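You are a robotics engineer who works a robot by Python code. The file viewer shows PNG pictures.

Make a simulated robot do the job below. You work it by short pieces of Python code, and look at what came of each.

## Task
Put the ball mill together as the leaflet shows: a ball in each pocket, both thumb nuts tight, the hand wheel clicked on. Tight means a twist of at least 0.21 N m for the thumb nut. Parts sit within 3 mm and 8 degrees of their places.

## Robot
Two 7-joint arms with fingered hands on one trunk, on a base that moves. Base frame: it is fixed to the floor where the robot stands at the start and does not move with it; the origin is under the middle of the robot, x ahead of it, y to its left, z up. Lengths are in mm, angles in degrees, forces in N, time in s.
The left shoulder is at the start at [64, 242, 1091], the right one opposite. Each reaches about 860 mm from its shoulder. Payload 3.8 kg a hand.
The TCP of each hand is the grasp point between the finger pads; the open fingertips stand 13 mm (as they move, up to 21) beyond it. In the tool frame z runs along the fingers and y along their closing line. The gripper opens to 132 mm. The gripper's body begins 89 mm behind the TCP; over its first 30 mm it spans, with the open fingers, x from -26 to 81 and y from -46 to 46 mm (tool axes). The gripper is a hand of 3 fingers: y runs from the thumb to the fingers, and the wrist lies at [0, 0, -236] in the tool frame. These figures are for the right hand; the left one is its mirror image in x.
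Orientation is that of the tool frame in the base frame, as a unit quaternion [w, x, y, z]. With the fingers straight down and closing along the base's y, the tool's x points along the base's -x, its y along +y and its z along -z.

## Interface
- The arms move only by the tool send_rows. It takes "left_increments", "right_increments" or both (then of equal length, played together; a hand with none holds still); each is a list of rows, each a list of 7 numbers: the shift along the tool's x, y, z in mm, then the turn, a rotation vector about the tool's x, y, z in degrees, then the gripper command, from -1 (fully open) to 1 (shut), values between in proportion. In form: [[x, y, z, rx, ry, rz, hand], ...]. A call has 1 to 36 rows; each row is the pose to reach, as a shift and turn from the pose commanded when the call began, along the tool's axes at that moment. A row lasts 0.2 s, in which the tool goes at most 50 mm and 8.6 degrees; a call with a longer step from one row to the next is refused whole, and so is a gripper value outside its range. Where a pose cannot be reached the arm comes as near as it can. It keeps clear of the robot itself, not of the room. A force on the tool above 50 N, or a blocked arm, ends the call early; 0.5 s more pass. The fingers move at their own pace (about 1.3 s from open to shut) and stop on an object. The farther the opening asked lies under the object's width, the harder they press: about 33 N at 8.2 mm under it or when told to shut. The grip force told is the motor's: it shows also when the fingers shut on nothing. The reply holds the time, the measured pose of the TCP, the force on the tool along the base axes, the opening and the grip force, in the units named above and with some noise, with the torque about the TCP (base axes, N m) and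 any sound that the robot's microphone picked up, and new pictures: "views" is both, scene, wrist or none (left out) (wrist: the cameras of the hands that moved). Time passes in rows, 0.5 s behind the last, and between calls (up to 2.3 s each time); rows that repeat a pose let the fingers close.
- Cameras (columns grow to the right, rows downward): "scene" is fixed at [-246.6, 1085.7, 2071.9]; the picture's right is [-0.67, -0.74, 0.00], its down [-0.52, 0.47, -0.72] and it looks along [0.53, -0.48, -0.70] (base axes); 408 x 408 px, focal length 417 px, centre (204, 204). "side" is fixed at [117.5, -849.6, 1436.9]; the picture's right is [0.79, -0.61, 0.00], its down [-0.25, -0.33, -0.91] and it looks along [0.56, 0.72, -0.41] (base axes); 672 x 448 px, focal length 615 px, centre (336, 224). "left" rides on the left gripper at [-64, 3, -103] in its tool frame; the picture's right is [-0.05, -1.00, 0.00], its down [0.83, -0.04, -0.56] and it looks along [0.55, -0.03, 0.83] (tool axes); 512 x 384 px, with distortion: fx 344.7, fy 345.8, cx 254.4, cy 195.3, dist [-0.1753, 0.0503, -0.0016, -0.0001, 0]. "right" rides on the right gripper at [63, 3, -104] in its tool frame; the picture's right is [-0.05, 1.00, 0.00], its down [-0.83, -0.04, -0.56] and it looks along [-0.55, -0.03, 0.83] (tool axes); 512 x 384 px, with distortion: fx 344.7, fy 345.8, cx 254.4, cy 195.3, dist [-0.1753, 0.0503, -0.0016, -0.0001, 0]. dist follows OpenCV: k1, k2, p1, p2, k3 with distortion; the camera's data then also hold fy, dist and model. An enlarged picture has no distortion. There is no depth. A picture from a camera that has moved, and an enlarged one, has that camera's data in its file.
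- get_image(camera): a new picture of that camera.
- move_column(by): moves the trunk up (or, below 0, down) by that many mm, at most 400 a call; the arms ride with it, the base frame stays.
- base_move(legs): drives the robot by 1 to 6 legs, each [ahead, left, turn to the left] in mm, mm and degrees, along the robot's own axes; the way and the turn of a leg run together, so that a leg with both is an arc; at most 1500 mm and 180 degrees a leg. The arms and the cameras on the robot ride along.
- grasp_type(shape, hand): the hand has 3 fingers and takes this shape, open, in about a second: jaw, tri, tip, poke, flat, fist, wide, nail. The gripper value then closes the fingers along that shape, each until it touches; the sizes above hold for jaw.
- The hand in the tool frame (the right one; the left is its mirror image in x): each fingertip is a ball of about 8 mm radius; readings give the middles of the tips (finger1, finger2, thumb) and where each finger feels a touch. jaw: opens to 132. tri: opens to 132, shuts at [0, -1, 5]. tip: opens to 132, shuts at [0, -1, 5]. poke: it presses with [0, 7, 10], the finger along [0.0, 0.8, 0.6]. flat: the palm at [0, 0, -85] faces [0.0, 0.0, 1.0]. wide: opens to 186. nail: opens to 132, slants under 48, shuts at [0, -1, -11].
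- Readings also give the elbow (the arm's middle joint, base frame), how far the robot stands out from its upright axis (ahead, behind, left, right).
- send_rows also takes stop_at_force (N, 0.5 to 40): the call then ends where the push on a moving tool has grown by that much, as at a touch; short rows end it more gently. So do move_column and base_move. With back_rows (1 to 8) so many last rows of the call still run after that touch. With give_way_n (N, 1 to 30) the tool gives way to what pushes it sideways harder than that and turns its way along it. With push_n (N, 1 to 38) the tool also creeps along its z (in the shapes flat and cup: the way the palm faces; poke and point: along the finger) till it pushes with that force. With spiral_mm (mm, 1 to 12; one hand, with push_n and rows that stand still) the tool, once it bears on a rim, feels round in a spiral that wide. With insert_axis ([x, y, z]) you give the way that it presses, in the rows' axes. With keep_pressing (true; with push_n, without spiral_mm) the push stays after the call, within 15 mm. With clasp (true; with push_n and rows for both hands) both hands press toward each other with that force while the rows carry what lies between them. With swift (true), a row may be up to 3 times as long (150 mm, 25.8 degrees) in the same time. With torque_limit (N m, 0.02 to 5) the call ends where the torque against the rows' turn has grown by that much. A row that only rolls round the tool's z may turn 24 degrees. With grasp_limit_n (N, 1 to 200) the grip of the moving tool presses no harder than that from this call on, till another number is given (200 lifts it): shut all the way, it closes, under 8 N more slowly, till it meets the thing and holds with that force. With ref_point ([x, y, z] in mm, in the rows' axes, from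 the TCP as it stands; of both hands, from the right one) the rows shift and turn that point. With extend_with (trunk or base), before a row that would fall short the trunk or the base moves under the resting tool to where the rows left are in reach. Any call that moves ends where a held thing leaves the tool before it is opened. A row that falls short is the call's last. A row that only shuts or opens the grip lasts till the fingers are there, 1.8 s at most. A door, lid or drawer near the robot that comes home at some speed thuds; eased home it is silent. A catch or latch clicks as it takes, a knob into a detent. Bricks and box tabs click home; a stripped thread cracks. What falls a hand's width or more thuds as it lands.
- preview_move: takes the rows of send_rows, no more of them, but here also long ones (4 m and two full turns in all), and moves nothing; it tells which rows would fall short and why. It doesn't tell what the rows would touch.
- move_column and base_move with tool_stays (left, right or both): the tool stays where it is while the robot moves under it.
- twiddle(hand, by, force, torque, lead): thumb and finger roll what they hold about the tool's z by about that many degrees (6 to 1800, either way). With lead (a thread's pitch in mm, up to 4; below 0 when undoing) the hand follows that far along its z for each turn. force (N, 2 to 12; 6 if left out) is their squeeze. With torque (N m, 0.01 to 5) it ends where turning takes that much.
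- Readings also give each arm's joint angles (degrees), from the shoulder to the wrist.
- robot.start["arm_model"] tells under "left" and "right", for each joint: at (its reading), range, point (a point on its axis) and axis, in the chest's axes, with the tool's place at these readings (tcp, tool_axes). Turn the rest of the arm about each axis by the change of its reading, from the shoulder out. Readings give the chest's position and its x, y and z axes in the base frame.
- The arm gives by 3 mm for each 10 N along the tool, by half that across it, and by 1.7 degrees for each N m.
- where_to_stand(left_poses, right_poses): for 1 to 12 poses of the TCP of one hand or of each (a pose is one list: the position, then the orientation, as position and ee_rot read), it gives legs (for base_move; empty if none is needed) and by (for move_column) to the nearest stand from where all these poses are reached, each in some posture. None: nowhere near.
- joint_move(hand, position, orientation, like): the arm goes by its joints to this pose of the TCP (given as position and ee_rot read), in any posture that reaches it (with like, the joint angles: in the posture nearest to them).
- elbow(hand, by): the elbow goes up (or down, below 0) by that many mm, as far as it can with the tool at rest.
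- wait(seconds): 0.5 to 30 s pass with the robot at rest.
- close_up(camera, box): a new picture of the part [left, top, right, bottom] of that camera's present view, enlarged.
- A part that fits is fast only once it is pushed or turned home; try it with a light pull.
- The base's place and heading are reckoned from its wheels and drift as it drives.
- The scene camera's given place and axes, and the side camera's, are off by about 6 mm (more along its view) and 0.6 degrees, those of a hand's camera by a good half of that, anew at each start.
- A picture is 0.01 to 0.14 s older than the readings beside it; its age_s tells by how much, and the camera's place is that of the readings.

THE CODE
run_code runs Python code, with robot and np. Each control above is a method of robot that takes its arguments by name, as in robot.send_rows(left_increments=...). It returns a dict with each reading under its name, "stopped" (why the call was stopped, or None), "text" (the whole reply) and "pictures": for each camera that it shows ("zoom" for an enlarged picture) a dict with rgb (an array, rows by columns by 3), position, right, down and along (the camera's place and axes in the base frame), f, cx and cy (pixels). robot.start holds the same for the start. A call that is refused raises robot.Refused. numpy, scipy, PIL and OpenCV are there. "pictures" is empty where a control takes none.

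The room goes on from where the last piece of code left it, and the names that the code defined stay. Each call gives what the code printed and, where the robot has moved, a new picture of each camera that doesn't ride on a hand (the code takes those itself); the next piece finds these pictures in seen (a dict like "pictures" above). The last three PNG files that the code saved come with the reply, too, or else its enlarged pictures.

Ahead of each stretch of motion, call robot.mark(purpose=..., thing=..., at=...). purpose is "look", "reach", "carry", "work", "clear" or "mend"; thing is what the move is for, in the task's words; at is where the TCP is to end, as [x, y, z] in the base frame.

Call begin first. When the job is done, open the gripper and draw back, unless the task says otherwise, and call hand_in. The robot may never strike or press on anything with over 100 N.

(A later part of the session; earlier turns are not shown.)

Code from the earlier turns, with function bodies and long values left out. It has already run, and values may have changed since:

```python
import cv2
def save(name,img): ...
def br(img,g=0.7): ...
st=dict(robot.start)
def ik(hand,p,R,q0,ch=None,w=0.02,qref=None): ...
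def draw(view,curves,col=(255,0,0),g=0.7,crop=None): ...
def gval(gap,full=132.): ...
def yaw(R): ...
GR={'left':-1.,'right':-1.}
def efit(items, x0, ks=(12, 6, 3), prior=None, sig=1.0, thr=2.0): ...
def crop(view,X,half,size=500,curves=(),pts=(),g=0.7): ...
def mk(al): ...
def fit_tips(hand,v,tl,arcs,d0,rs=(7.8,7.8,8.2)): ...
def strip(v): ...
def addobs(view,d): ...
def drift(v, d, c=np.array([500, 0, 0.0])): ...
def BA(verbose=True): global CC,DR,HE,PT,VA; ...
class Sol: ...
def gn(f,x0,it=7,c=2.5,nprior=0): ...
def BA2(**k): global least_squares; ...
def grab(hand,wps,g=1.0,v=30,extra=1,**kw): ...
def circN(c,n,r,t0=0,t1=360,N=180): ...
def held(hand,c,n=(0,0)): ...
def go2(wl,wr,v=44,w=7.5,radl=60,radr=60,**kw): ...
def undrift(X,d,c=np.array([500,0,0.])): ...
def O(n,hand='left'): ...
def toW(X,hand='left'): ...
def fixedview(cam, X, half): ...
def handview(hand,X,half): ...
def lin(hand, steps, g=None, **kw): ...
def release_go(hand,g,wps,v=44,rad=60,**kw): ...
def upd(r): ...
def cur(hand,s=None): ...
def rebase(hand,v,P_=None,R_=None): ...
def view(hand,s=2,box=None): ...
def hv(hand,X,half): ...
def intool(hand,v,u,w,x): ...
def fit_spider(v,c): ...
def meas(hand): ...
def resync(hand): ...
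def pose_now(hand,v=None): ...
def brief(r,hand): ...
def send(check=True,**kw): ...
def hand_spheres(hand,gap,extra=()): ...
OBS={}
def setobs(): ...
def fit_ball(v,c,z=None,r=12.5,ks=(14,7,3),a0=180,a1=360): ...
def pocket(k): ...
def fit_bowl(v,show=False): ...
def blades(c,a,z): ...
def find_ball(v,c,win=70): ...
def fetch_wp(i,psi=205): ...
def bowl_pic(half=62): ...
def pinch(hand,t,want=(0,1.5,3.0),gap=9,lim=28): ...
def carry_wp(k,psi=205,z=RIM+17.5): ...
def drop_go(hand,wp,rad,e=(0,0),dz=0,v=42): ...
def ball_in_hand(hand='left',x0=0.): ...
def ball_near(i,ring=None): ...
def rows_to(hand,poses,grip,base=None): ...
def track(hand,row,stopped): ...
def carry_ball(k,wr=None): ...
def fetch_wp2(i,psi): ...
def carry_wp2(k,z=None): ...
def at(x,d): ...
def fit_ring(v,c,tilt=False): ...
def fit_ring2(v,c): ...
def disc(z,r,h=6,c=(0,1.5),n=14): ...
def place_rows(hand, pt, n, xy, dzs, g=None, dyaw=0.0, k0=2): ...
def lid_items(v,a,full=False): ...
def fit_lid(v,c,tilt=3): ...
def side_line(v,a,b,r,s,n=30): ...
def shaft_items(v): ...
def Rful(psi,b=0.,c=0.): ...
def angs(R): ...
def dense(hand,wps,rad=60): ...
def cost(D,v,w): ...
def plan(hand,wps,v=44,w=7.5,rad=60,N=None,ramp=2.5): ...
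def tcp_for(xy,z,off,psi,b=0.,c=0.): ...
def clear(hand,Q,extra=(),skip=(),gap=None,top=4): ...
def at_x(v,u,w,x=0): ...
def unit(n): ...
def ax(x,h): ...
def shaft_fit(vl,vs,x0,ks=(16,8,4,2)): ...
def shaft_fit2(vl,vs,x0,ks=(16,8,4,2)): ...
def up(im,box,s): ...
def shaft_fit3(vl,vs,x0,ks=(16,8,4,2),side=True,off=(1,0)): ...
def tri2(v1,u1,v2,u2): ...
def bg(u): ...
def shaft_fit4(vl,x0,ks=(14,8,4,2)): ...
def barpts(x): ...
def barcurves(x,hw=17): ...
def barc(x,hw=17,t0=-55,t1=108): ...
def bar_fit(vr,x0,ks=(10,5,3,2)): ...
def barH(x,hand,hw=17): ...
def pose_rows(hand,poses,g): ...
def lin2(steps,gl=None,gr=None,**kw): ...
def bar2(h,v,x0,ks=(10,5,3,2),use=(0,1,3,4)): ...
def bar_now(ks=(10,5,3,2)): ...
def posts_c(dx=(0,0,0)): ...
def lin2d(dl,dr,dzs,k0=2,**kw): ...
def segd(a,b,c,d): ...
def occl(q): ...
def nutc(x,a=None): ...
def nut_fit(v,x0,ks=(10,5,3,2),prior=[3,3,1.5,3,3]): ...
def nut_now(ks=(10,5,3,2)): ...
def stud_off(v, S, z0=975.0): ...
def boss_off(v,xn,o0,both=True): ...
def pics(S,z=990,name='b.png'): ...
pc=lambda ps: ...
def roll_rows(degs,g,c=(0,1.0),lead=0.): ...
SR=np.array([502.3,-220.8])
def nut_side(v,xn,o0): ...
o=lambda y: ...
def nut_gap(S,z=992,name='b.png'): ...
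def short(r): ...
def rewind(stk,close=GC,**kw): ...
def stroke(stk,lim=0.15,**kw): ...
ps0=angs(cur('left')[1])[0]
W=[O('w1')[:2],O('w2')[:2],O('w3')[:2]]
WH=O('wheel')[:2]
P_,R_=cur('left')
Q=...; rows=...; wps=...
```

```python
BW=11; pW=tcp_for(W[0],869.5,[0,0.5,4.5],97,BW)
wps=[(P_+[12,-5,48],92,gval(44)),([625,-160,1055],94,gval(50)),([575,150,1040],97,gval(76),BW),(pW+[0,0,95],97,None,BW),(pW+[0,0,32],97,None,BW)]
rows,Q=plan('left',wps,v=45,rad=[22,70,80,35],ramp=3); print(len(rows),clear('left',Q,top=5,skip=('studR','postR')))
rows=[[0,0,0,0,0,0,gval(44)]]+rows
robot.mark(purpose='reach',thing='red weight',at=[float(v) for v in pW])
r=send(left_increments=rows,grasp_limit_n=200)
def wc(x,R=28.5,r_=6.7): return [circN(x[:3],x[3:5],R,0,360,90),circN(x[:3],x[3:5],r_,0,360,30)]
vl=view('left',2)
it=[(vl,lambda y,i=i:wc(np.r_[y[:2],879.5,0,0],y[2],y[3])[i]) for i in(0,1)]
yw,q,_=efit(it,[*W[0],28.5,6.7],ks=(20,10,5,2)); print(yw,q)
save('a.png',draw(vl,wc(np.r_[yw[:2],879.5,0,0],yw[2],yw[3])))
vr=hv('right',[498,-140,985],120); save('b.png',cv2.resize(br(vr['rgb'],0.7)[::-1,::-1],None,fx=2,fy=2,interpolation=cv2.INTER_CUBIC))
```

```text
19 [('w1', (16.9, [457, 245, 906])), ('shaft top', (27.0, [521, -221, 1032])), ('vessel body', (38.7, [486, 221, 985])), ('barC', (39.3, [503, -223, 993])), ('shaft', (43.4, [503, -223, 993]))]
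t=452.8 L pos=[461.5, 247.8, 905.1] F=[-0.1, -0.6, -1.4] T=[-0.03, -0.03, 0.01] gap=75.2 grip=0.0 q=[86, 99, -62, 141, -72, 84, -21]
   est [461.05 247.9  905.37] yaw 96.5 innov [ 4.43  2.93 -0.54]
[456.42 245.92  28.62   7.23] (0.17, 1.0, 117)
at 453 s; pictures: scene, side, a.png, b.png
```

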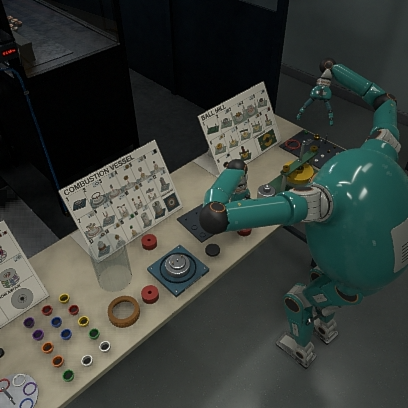

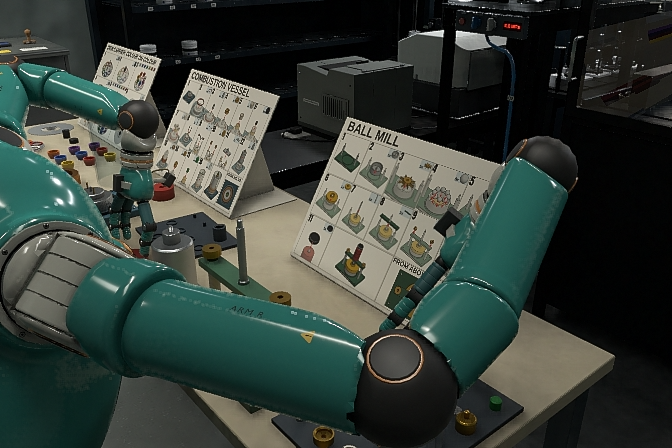

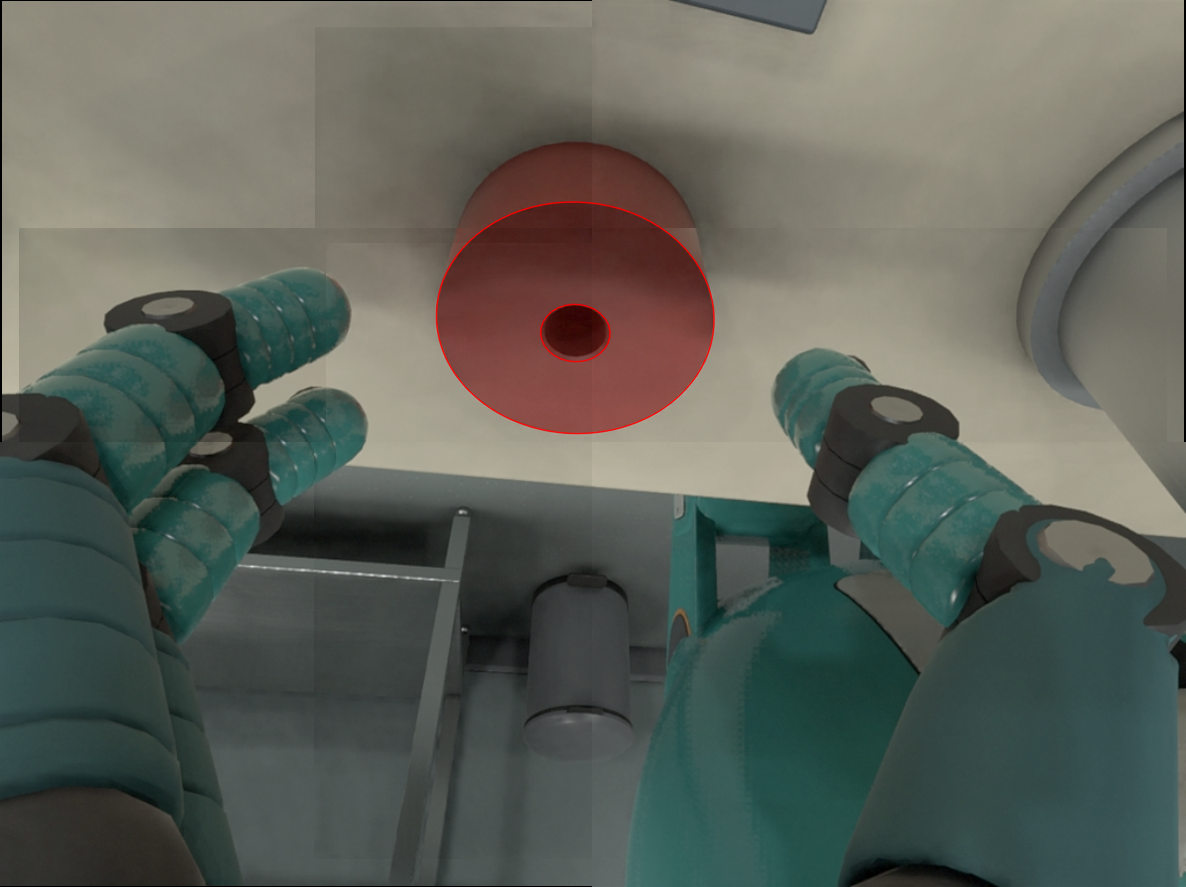

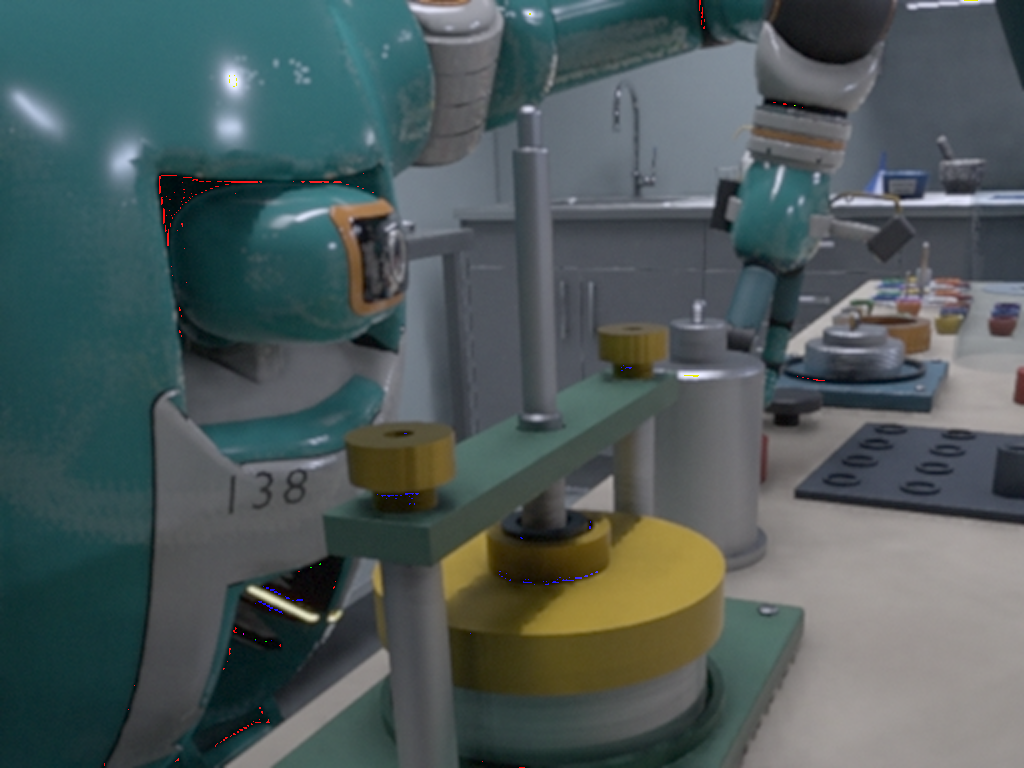

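```python
pW=tcp_for(yw[:2],869.5,[0,0.5,4.5],97,BW)
rows,Q=plan('left',[(pW+[0,0,18],97,None,BW),(pW,97,None,BW)],v=10,rad=8); rows+=[rows[-1][:6]+[gval(42)]]*2
print(robot.preview_move(left_increments=rows)['text'].split('\n')[0])
robot.mark(purpose='reach',thing='red weight',at=[float(v) for v in pW])
r=send(left_increments=rows); print(r['left_fingertips'])
def w_fit(v,x0,ks=(10,5,3,2)):
    a=yaw(cur('left')[1])
    it=[(v,lambda x:circN(x[:3],x[3:5],28.6,0,360,90)),(v,lambda x:circN(x[:3],x[3:5],7.2,0,360,30)),(v,lambda x:circN(ax(x,28),x[3:5],28.6,a-125,a-55,24))]
    x,q,E=efit(it,x0,ks=ks,prior=[3,3,2,3,3]); return x,q,[i[1](x) for i in it]
vl=view('left',2); xw,q,cs=w_fit(vl,[*yw[:2],879.5,0,0]); HW,UW=held('left',xw[:3],xw[3:5]); print(xw,q,HW,UW)
save('a.png',draw(vl,cs))
```

```text
every row is in reach
t=455.7 L pos=[460.1, 245.0, 874.1] F=[-0.5, 0.0, 0.0] Fm=[0.09, 0.1, -0.05] T=[0.1, 0.01, 0.0] gap=49.3 grip=30.9 touch=[[-8.8, 28.0, 4.8], [8.7, 29.5, 5.1], [-0.2, -27.0, 2.7]] q=[87, 97, -69, 142, -78, 80, -19]
   est [458.43 245.03 874.03] yaw 97.0 innov [ 2.06 -0.94  0.22]
[[-11.7, 32.3, 5.2], [12.1, 34.0, 4.7], [-0.2, -32.7, 3.2]]
[455.98 246.04 878.73   0.3   -0.19] (0.24, 0.94, 143) [ 3.16  1.3  -4.17] [ 10.63  -0.23 -56.31]
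at 456 s; pictures: scene, side, a.png
```

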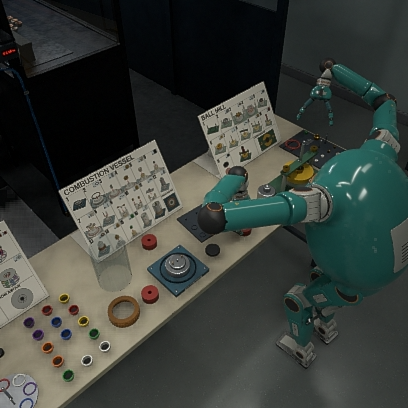

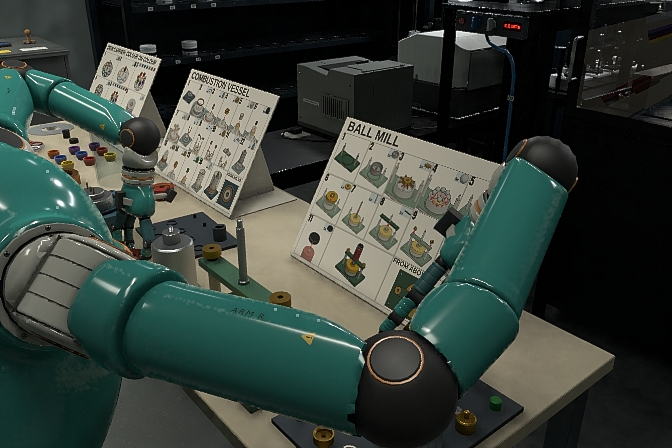

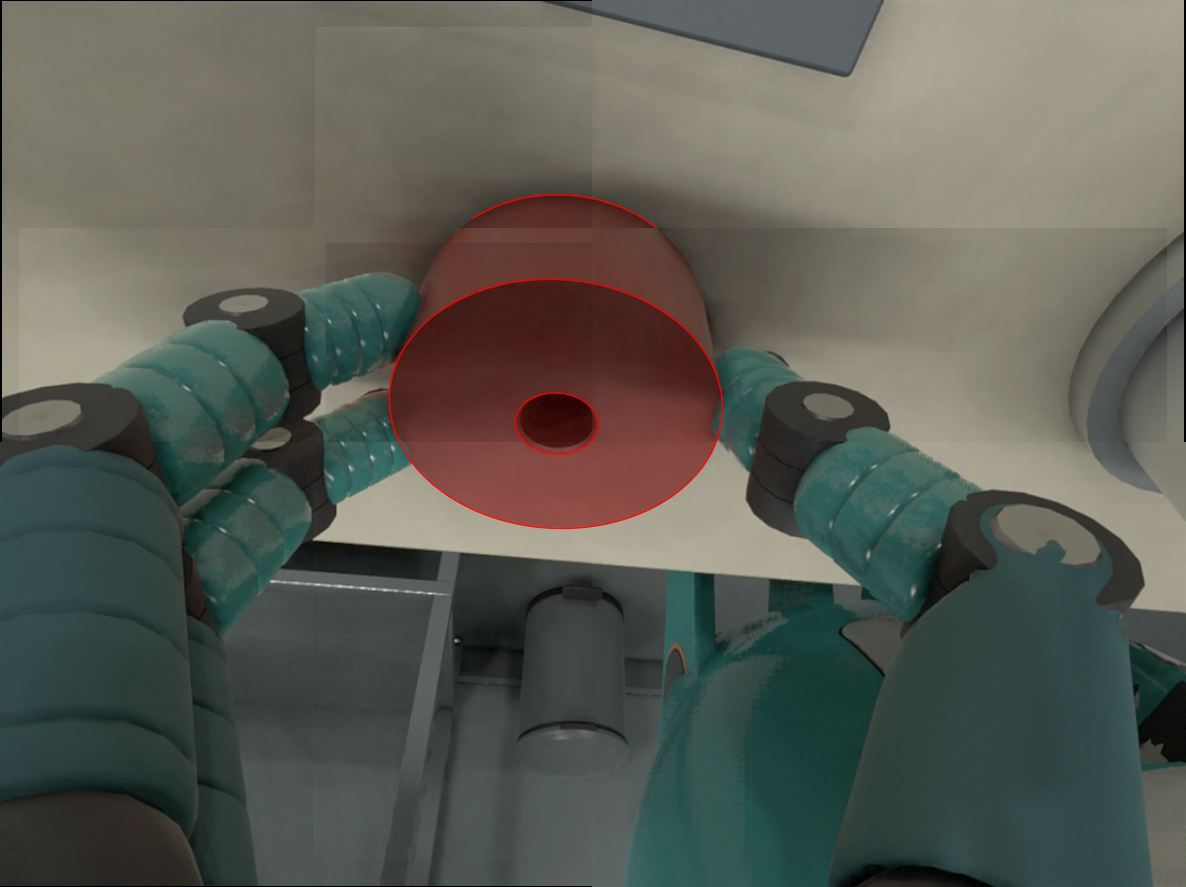

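```python
ST=np.array([498.2,-125.8]); del OBS['w1']
def carry_w(via,ps,zb=1086.5,v=38,rad=(50,70)):
    b,c=bg(UW); pH=tcp_for(ST,zb+28,HW,ps,b,c)
    wps=[(p,psi,None,b,c) for p,psi in via]+[(pH+[0,30,16],ps,None,b,c),(pH,ps,None,b,c)]
    rows,Q=plan('left',wps,v=v,rad=list(rad)+[20],ramp=4)
    ex=[[*(HW+np.array([dx,dy,0])-UW/np.linalg.norm(UW)*20),8] for dx,dy in[(21,0),(-21,0),(0,21),(0,-21),(15,15),(-15,15),(15,-15),(-15,-15),(0,0)]]
    print(len(rows),clear('left',Q,extra=ex,top=5)); pv=robot.preview_move(left_increments=rows)['text'].split('\n')[0]; print(pv)
    return rows,pH
P_=cur('left')[0]
rows,pH=carry_w([(P_+[3,0,110],97),([485,110,1095],100)],100)
robot.mark(purpose='carry',thing='red weight',at=[float(v) for v in pH])
r=send(left_increments=rows)
def w_now():
    global HW,UW
    v=view('left',2); P_,R_=cur('left'); u=R_@UW; x,q,cs=w_fit(v,[*(P_+R_@HW),*np.degrees(u[:2]/u[2])]); HW,UW=held('left',x[:3],x[3:5]); print('weight',x,q,HW,UW,'bottom',ax(x,28)); return v,x,cs
vl,xw,cs=w_now()
save('a.png',draw(vl,cs+[circN(np.r_[ST,z],[0,0],r_,0,360,30) for z,r_ in[(979.7,8),(1065.7,6)]]))
def pics2(z=1085,half=44):
    vz=hv('right',[*ST,z],half*0.8); ss=fixedview('side',[*ST,z],half); return vz,ss
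def show2(vz,ss,c1=(),c2=(),name='b.png'): save(name,np.hstack([cv2.resize(draw(vz,c1)[::-1,::-1],(896,672)),cv2.resize(draw(ss,c2),(1008,672))]))
vz,ss=pics2(); show2(vz,ss)
```

```text
18 [('shaft top', (8.5, [501, -127, 1110])), ('vessel body', (41.7, [459, 245, 904])), ('vessel pin', (52.6, [476, 161, 1053])), ('vessel boss', (56.0, [474, 175, 1041])), ('vessel flange', (59.6, [458, 245, 874]))]
every row is in reach
t=459.8 L pos=[500.3, -128.9, 1109.0] F=[-0.5, -0.5, -6.1] T=[0.01, -0.03, 0.0] gap=49.2 grip=29.1 touch=[[-8.9, 27.7, 5.8], [9.6, 29.0, 4.9], [-0.1, -27.0, 3.5]] q=[136, 29, -66, 90, -54, 98, 16]
   est [ 500.27 -128.19 1109.19] yaw 100.0 innov [-0.75 -2.45 -1.03]
weight [ 498.21 -127.19 1113.67    0.66    0.5 ] (0.22, 0.96, 142) [ 2.66  1.32 -4.06] [  9.88   0.15 -56.45] bottom [ 497.88 -127.43 1085.68]
at 460 s; pictures: scene, side, a.png, b.png
```

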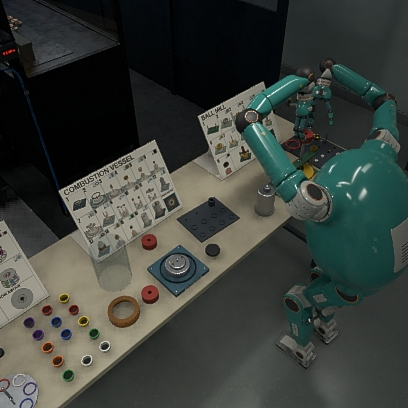

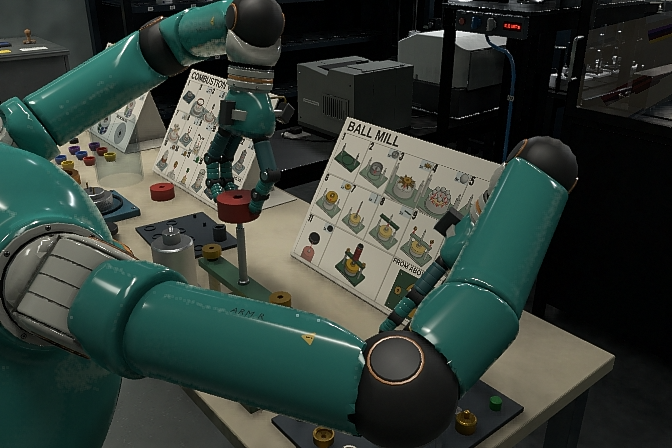

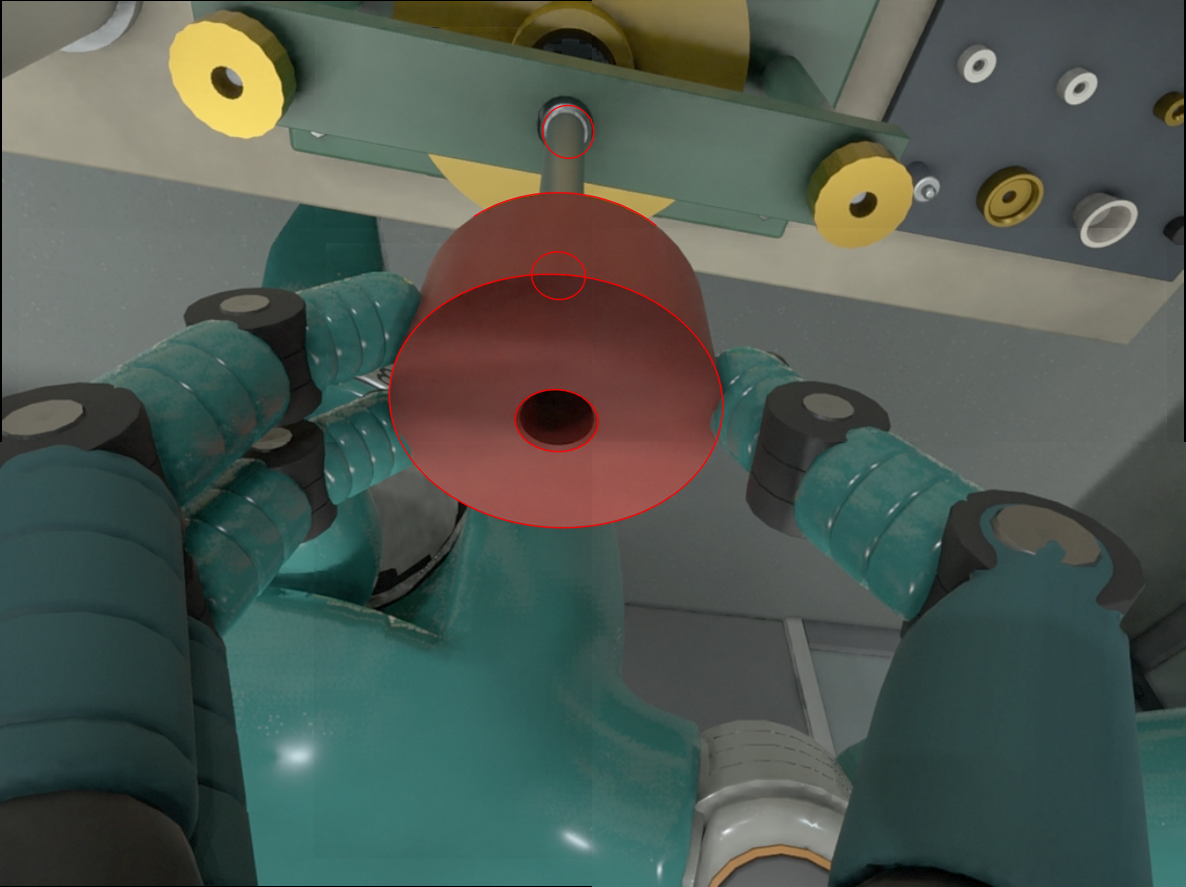

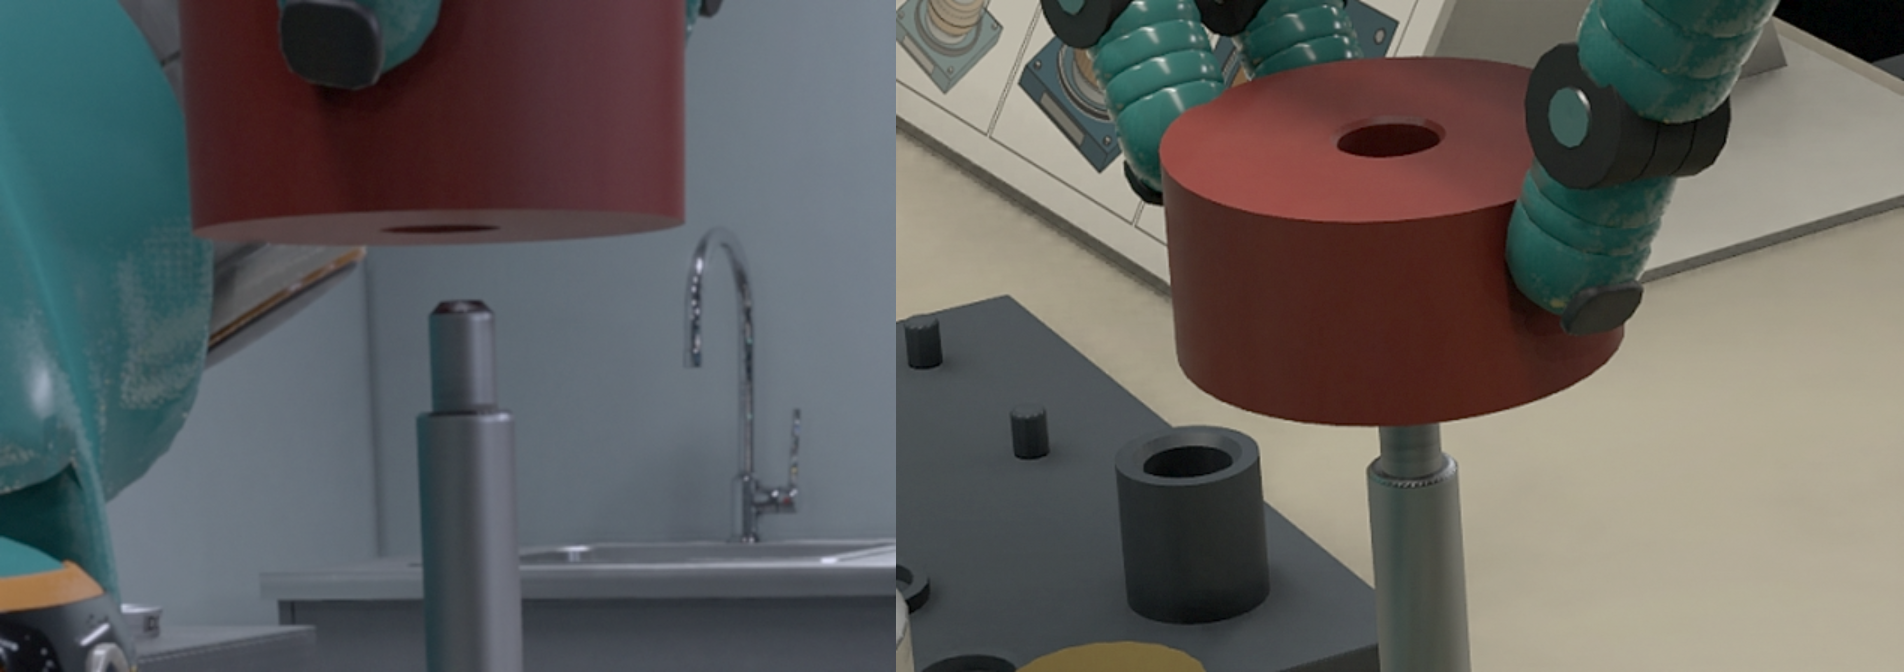

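```python
def latv(v,X):
    d=np.array(X)[:2]-v['position'][:2]; d/=np.linalg.norm(d); return np.array([d[1],-d[0],0]),np.degrees(np.arctan2(d[1],d[0]))
def shaft_lat(v,z0=1045,z1=1063,R=6,ks=(24,12,5,2),zr=1066):
    lat,az=latv(v,ST); P=lambda y,z:np.r_[ST,z]+lat*(y[0]+np.radians(y[1])*(z-zr))
    it=[(v,lambda y,s=s:side_line(v,P(y,z0),P(y,z1),R,s,24)) for s in(1,-1)]
    y,q,_=efit(it,[0,0],ks=ks,prior=[4,1.5]); return y,q,[i[1](y) for i in it],lat
def weight_lat(v,xw,R=28.6,H=28,h0=16,ks=(30,14,6,3,2),sides=(1,-1)):
    lat,az=latv(v,ST); cb=ax(xw,H)
    def X(y): n=y[2]*lat[:2]; return np.r_[np.r_[ST,cb[2]+y[1]]+y[0]*lat+H*unit(n),n]
    it=[(v,lambda y,s=s:side_line(v,ax(X(y),h0),ax(X(y),H-1),R,s,14)) for s in sides]+[(v,lambda y:circN(ax(X(y),H),X(y)[3:5],R,az+105,az+255,40))]
    y,q,_=efit(it,[(cb[:2]-ST)@lat[:2],0,0],ks=ks,prior=[4,3,2]); return y,q,[i[1](y) for i in it]
def align(vz,ss,xw,z0=1045,z1=1063,**kw):
    A=[];b=[];c=[];ln=[];cs=[]
    for v in(vz,ss):
        ys,q,c1,lat=shaft_lat(v,z0,z1); yw_,q2,c2=weight_lat(v,xw,**kw); print(ys,q,yw_,q2,lat); A.append(lat[:2]); b.append(yw_[0]-ys[0]); c.append(yw_[2]); ln.append(ys[1]); cs.append(c1+c2)
    A=np.array(A); off=np.linalg.solve(A,b); lw=np.linalg.solve(A,c); ls=np.linalg.solve(A,ln); print('weight minus shaft',off,'lean weight',lw,'shaft',ls); show2(vz,ss,*cs); return off,lw,ls
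off,lw,ls=align(vz,ss,xw)
```

```text
[0.93 0.12] (0.08, 1.0, 46) [-2.13 -1.22  3.33] (0.65, 0.66, 35) [0.89 0.45 0.  ]
[ 0.41 -0.08] (0.12, 1.0, 50) [-0.31 -0.79  0.34] (0.19, 0.88, 57) [ 0.89 -0.46  0.  ]
weight minus shaft [-2.14 -2.55] lean weight [2.08 3.26] shaft [0.03 0.21]
at 460 s; pictures: b.png
```

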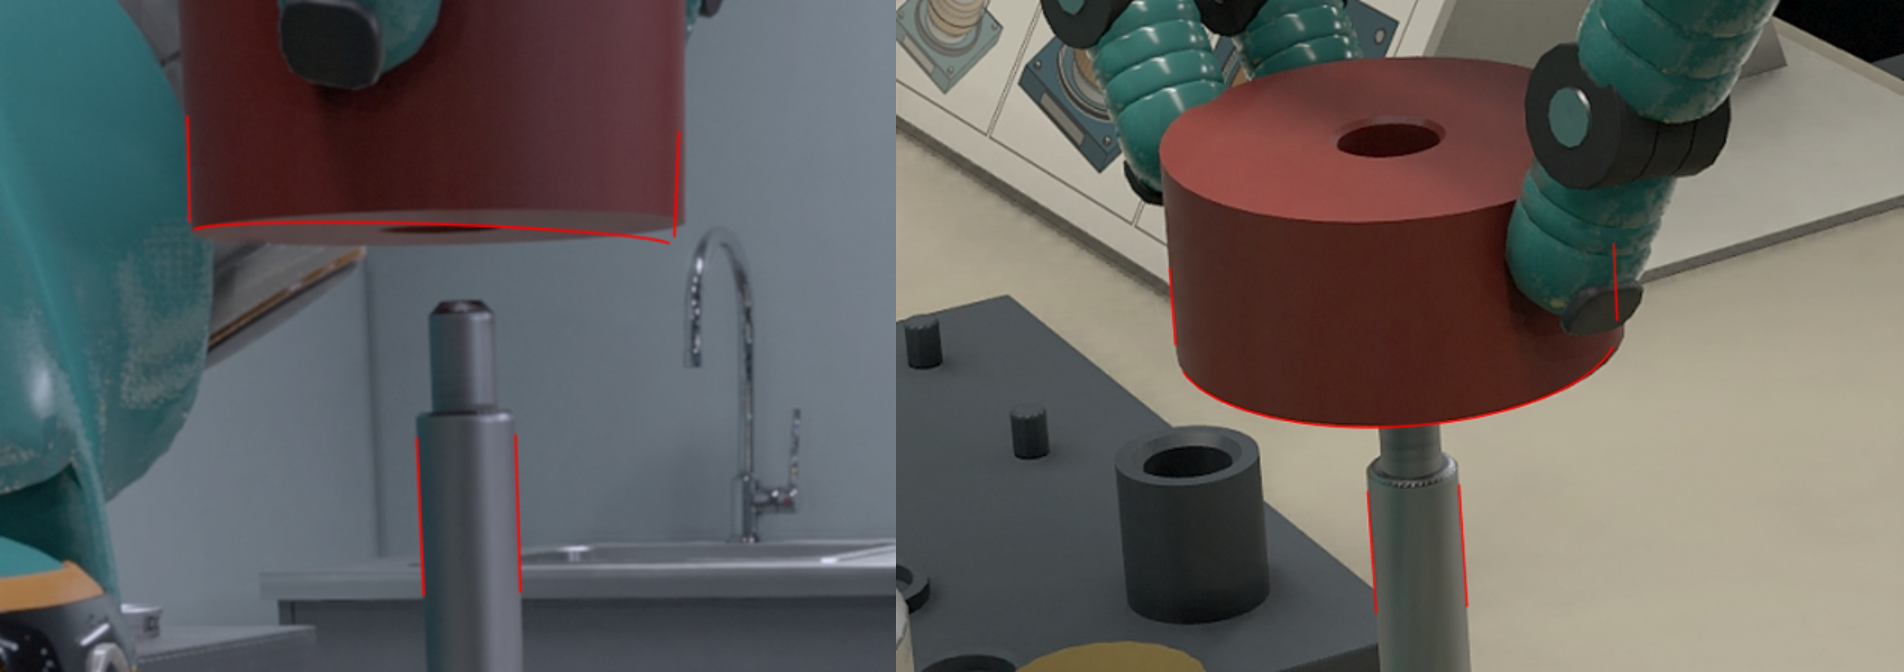

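```python
def weight_lat(v,xw,R=28.6,H=28,h0=8,ks=(30,14,6,3,2),sides=(1,-1)):
    lat,az=latv(v,ST); cb=ax(xw,H); arc=v['position'][2]>cb[2]+100
    def X(y): n=y[2]*lat[:2]; return np.r_[np.r_[ST,cb[2]+y[1]]+y[0]*lat+H*unit(n),n]
    it=[(v,lambda y,s=s:side_line(v,ax(X(y),h0),ax(X(y),H-2.5),R+y[3],s,20)) for s in sides]
    if arc: it+=[(v,lambda y:circN(ax(X(y),H),X(y)[3:5],R+y[3],az+105,az+255,40))]
    y,q,_=efit(it,[(cb[:2]-ST)@lat[:2],0,0,0],ks=ks,prior=[4,3,2,0.3]); return y,q,[i[1](y) for i in it]
off,lw,ls=align(vz,ss,xw)
```

```text
[0.93 0.12] (0.08, 1.0, 46) [-1.34  0.    0.69  0.45] (0.07, 0.93, 43) [0.89 0.45 0.  ]
[ 0.41 -0.08] (0.12, 1.0, 50) [ 2.49  0.45 -2.23  2.39] (0.43, 0.78, 67) [ 0.89 -0.46  0.  ]
weight minus shaft [-0.14 -4.76] lean weight [-0.84  3.2 ] shaft [0.03 0.21]
at 460 s; pictures: b.png
```

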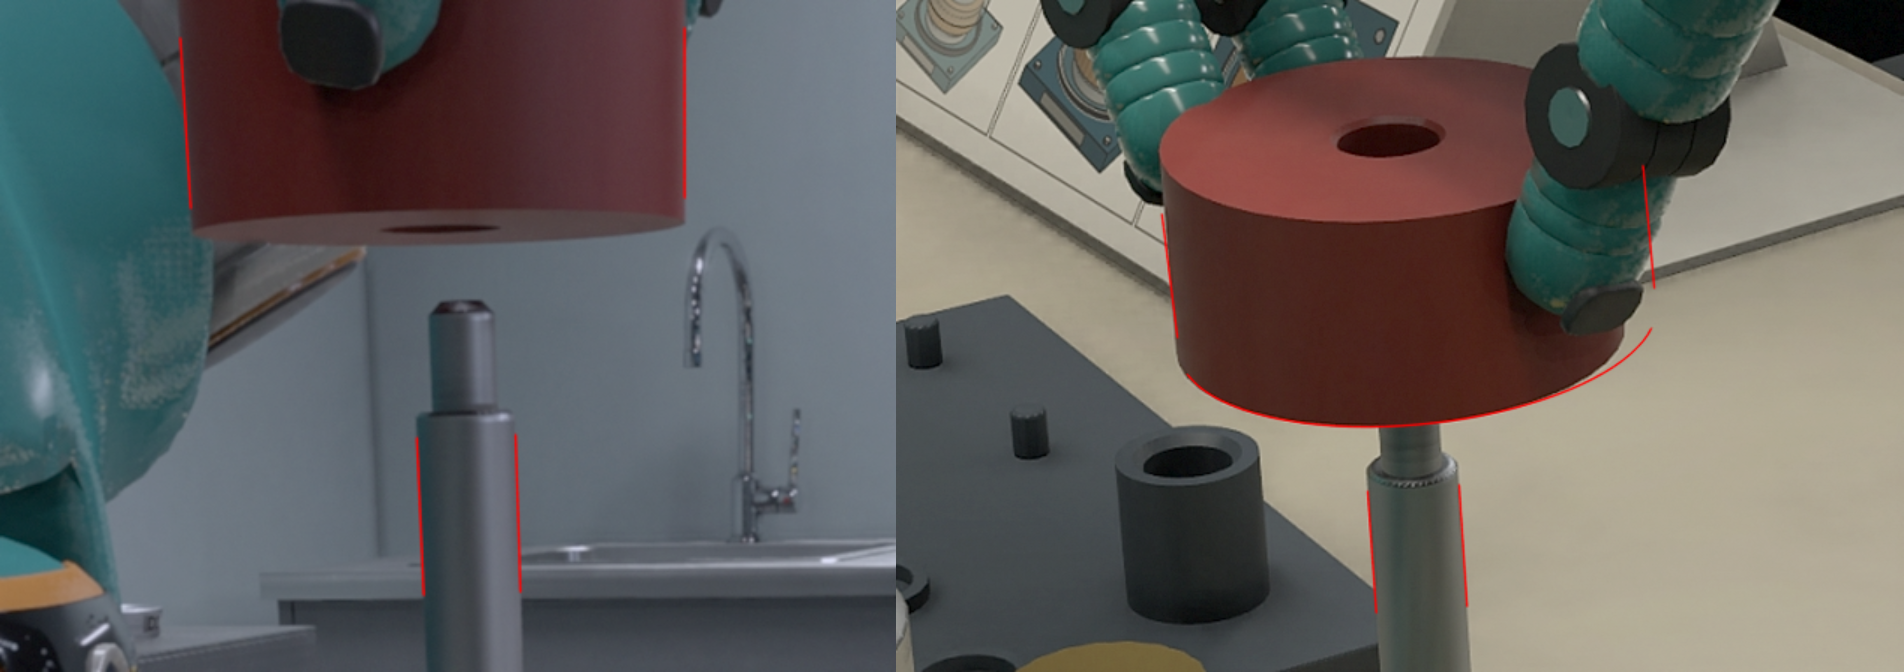

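```python
def weight_lat(v,xw,R=28.6,H=28,h0=10,ks=(24,12,6,3,2)):
    lat,az=latv(v,ST); cb=ax(xw,H); arc=v['position'][2]>cb[2]+100
    def X(y): n=y[2]*lat[:2]; return np.r_[np.r_[ST,cb[2]+y[1]]+y[0]*lat+H*unit(n),n]
    if arc: it=[(v,lambda y:side_line(v,ax(X(y),h0),ax(X(y),H-2.5),R,-1,20)),(v,lambda y:circN(ax(X(y),H),X(y)[3:5],R,az+105,az+255,40)),(v,lambda y:circN(ax(X(y),0),X(y)[3:5],R,az+100,az+200,24))]
    else: it=[(v,lambda y,s=s:side_line(v,ax(X(y),h0),ax(X(y),H-2.5),R+y[3],s,20)) for s in(1,-1)]
    y,q,_=efit(it,[(cb[:2]-ST)@lat[:2],0,0,0],ks=ks,prior=[4,3,2,0.3]); return y,q,[i[1](y) for i in it]
off,lw,ls=align(vz,ss,xw)
if np.linalg.norm(off-[-1.6,-1.7])<0.8:
    cb=ax(xw,28); n=(xw[3:5]+lw)/2-ls
    dzs=[1.5,4.5,8.5,13,17,20.5,24]+list(np.arange(29,100,5.))+[102.5,105,107,108.5,110]
    rows=place_rows('left',cb,n,cb[:2]-off,dzs)
    robot.mark(purpose='carry',thing='red weight',at=[502,-126.5,1003])
    z0=cur('left')[0][2]; r=send(left_increments=rows,stop_at_force=6); print(r['stopped'],z0-cur('left')[0][2])
    vl,xw,cs=w_now(); save('a.png',draw(vl,cs))
    vz,ss=pics2(1010,60); show2(vz,ss,name='c.png')
```

```text
[0.93 0.12] (0.08, 1.0, 46) [-1.34  0.    0.76  0.44] (0.08, 0.95, 44) [0.89 0.45 0.  ]
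[ 0.41 -0.08] (0.12, 1.0, 50) [-0.35 -0.73  0.36  0.  ] (0.34, 0.81, 84) [ 0.89 -0.46  0.  ]
weight minus shaft [-1.72 -1.66] lean weight [0.63 0.43] shaft [0.03 0.21]
t=465.8 L stopped=stopped in row 27 (left hand): the force on the tool changed by as much as was asked; the  pos=[501.1, -126.0, 1004.8] F=[0.0, 0.1, -5.4] T=[-0.01, -0.03, -0.01] gap=49.2 grip=29.2 touch=[[-9.0, 28.1, 5.0], [8.9, 29.1, 5.2], [-0.2, -27.4, 3.1]] q=[127, 28, -72, 99, -64, 88, 19]
   est [ 500.86 -126.81 1004.19] yaw 100.0 innov [-0.87 -0.18  4.97]
stopped in row 27 (left hand): the force on the tool changed by as much as was asked; the commanded pose now lies on the row's line, as far along as the tool got 105.00402907856949
weight [ 498.89 -125.89 1008.66    0.26    0.13] (0.18, 0.95, 126) [ 2.54  1.24 -4.1 ] [  9.75   0.05 -56.47] bottom [ 498.76 -125.95  980.67]
at 466 s; pictures: scene, side, b.png, a.png, c.png
```

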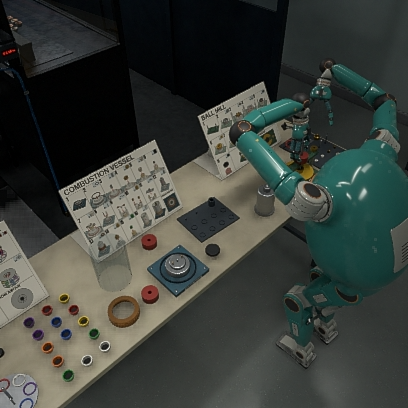

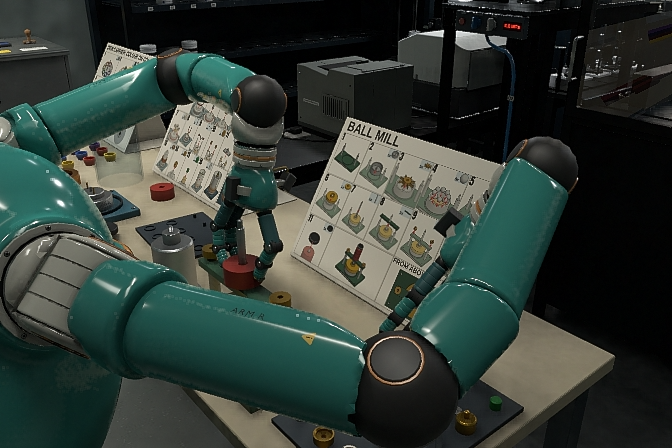

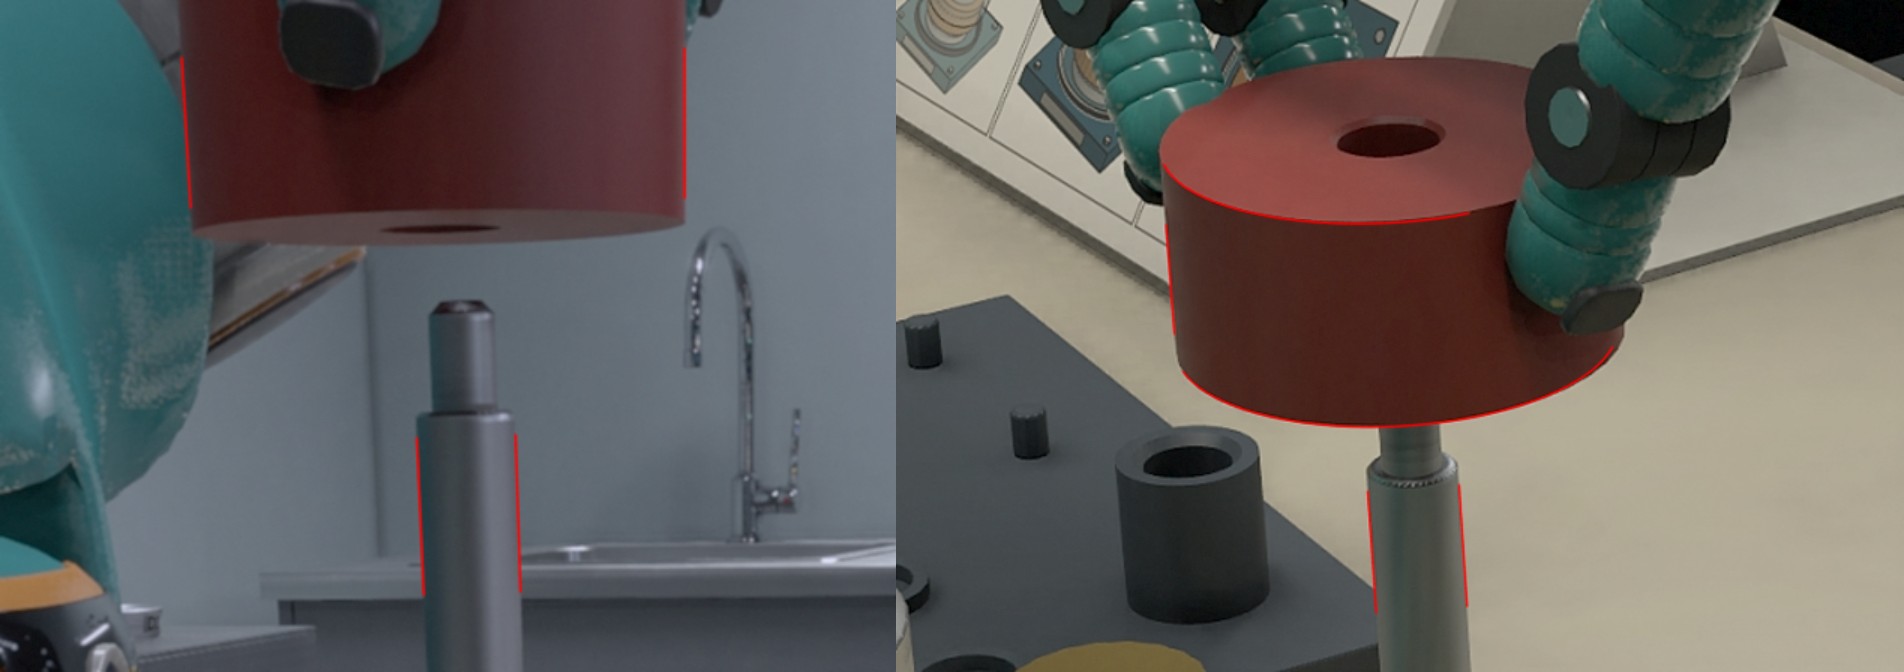

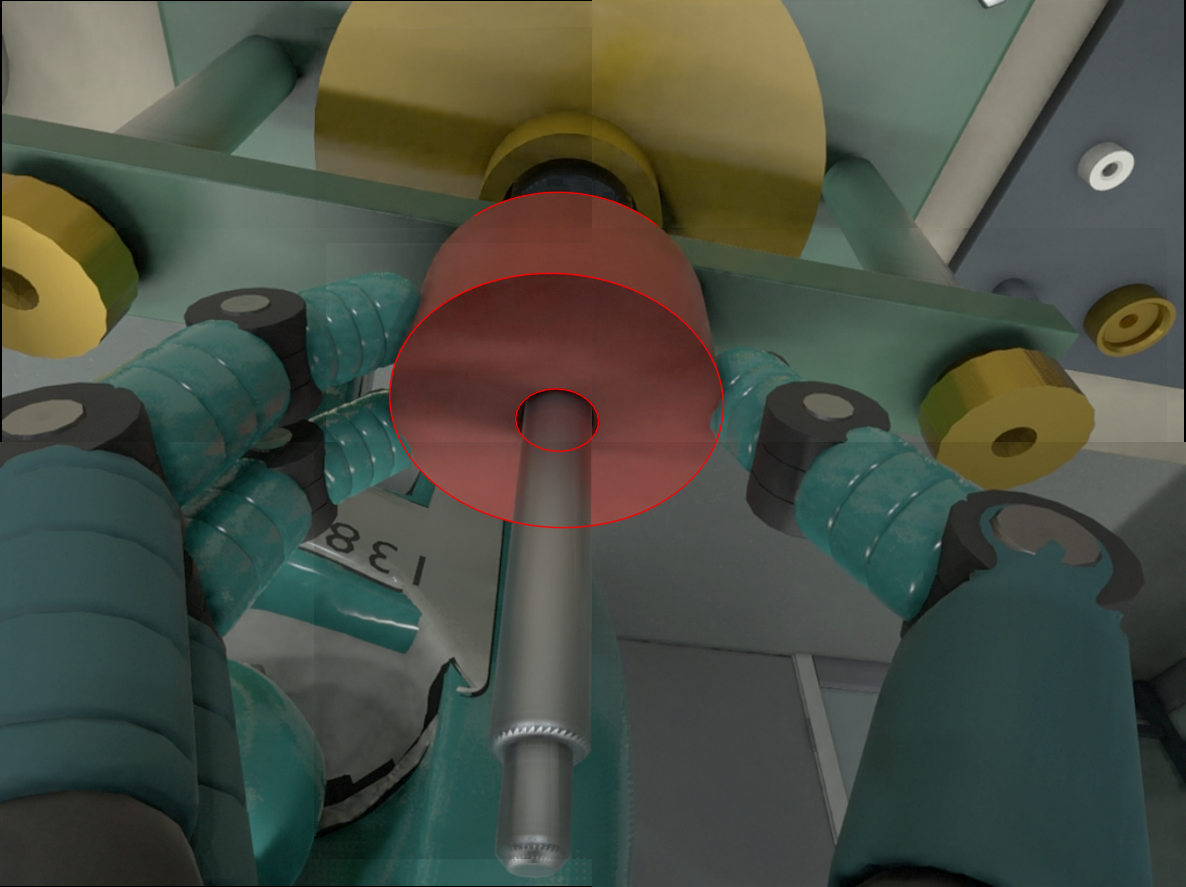

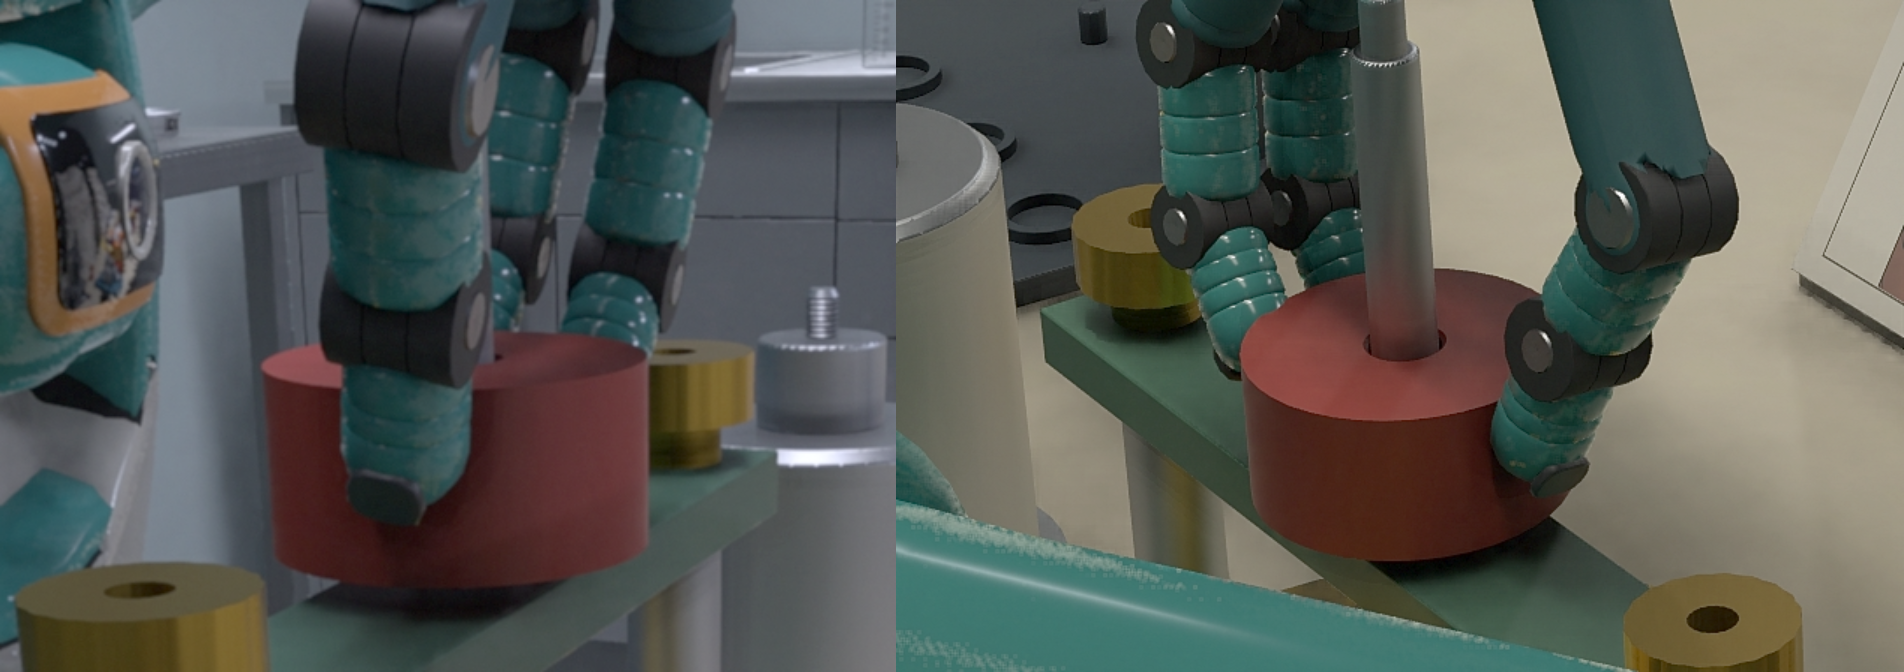

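```python
OBS['stack']=[498.8,-126,28.6,1008]
P_,R_=cur('left'); a,b,c=angs(R_); GR['left']=gval(70)
pW=tcp_for(W[1],869.5,[0,0.5,4.5],92)
wps=[(P_+[4,0,45],a,gval(70),b,c),([610,-100,1075],98,None,6),([625,420,1030],94,gval(76)),(pW+[-3,-10,100],92),(pW+[0,0,32],92)]
rows,Q=plan('left',wps,v=48,rad=[20,80,80,35],ramp=3); print(len(rows),clear('left',Q,top=6,skip=('stack',)))
dn=[float(v) for v in R_.T@np.array([0,0,-0.8])]
rows=[dn+[0,0,0,gval(42)],dn+[0,0,0,gval(70)]]+rows
robot.mark(purpose='reach',thing='red weight',at=[float(v) for v in pW])
r=send(left_increments=rows)
def w_table(xy):
    vl=view('left',2)
    it=[(vl,lambda y,i=i:wc(np.r_[y[:2],879.3,0,0],y[2],y[3])[i]) for i in(0,1)]
    yw,q,_=efit(it,[*xy,28.6,7.2],ks=(28,14,6,2),prior=[5,5,.3,.3]); print(yw,q)
    save('a.png',draw(vl,wc(np.r_[yw[:2],879.3,0,0],yw[2],yw[3]))); return yw
yw=w_table(W[1])
vz,ss=pics2(1020,70); show2(vz,ss)
```

```text
21 [('shaft top', (11.9, [501, -127, 1004])), ('w2', (18.7, [649, 561, 906])), ('barC', (24.9, [501, -127, 1004])), ('studL', (25.3, [501, -127, 1004])), ('studR', (26.9, [501, -127, 1004])), ('shaft', (30.0, [501, -127, 1004]))]
t=471.7 L pos=[649.2, 561.0, 904.1] F=[0.5, 0.2, -0.4] T=[-0.01, 0.01, 0.01] gap=76.1 grip=0.2 q=[89, 98, -78, 73, -74, 81, -93]
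   est [648.73 560.71 904.33] yaw 92.0 innov [-0.57 -0.73 -2.15]
[648.57 560.66  28.84   7.28] (0.19, 0.97, 119)
at 472 s; pictures: scene, side, a.png, b.png
```

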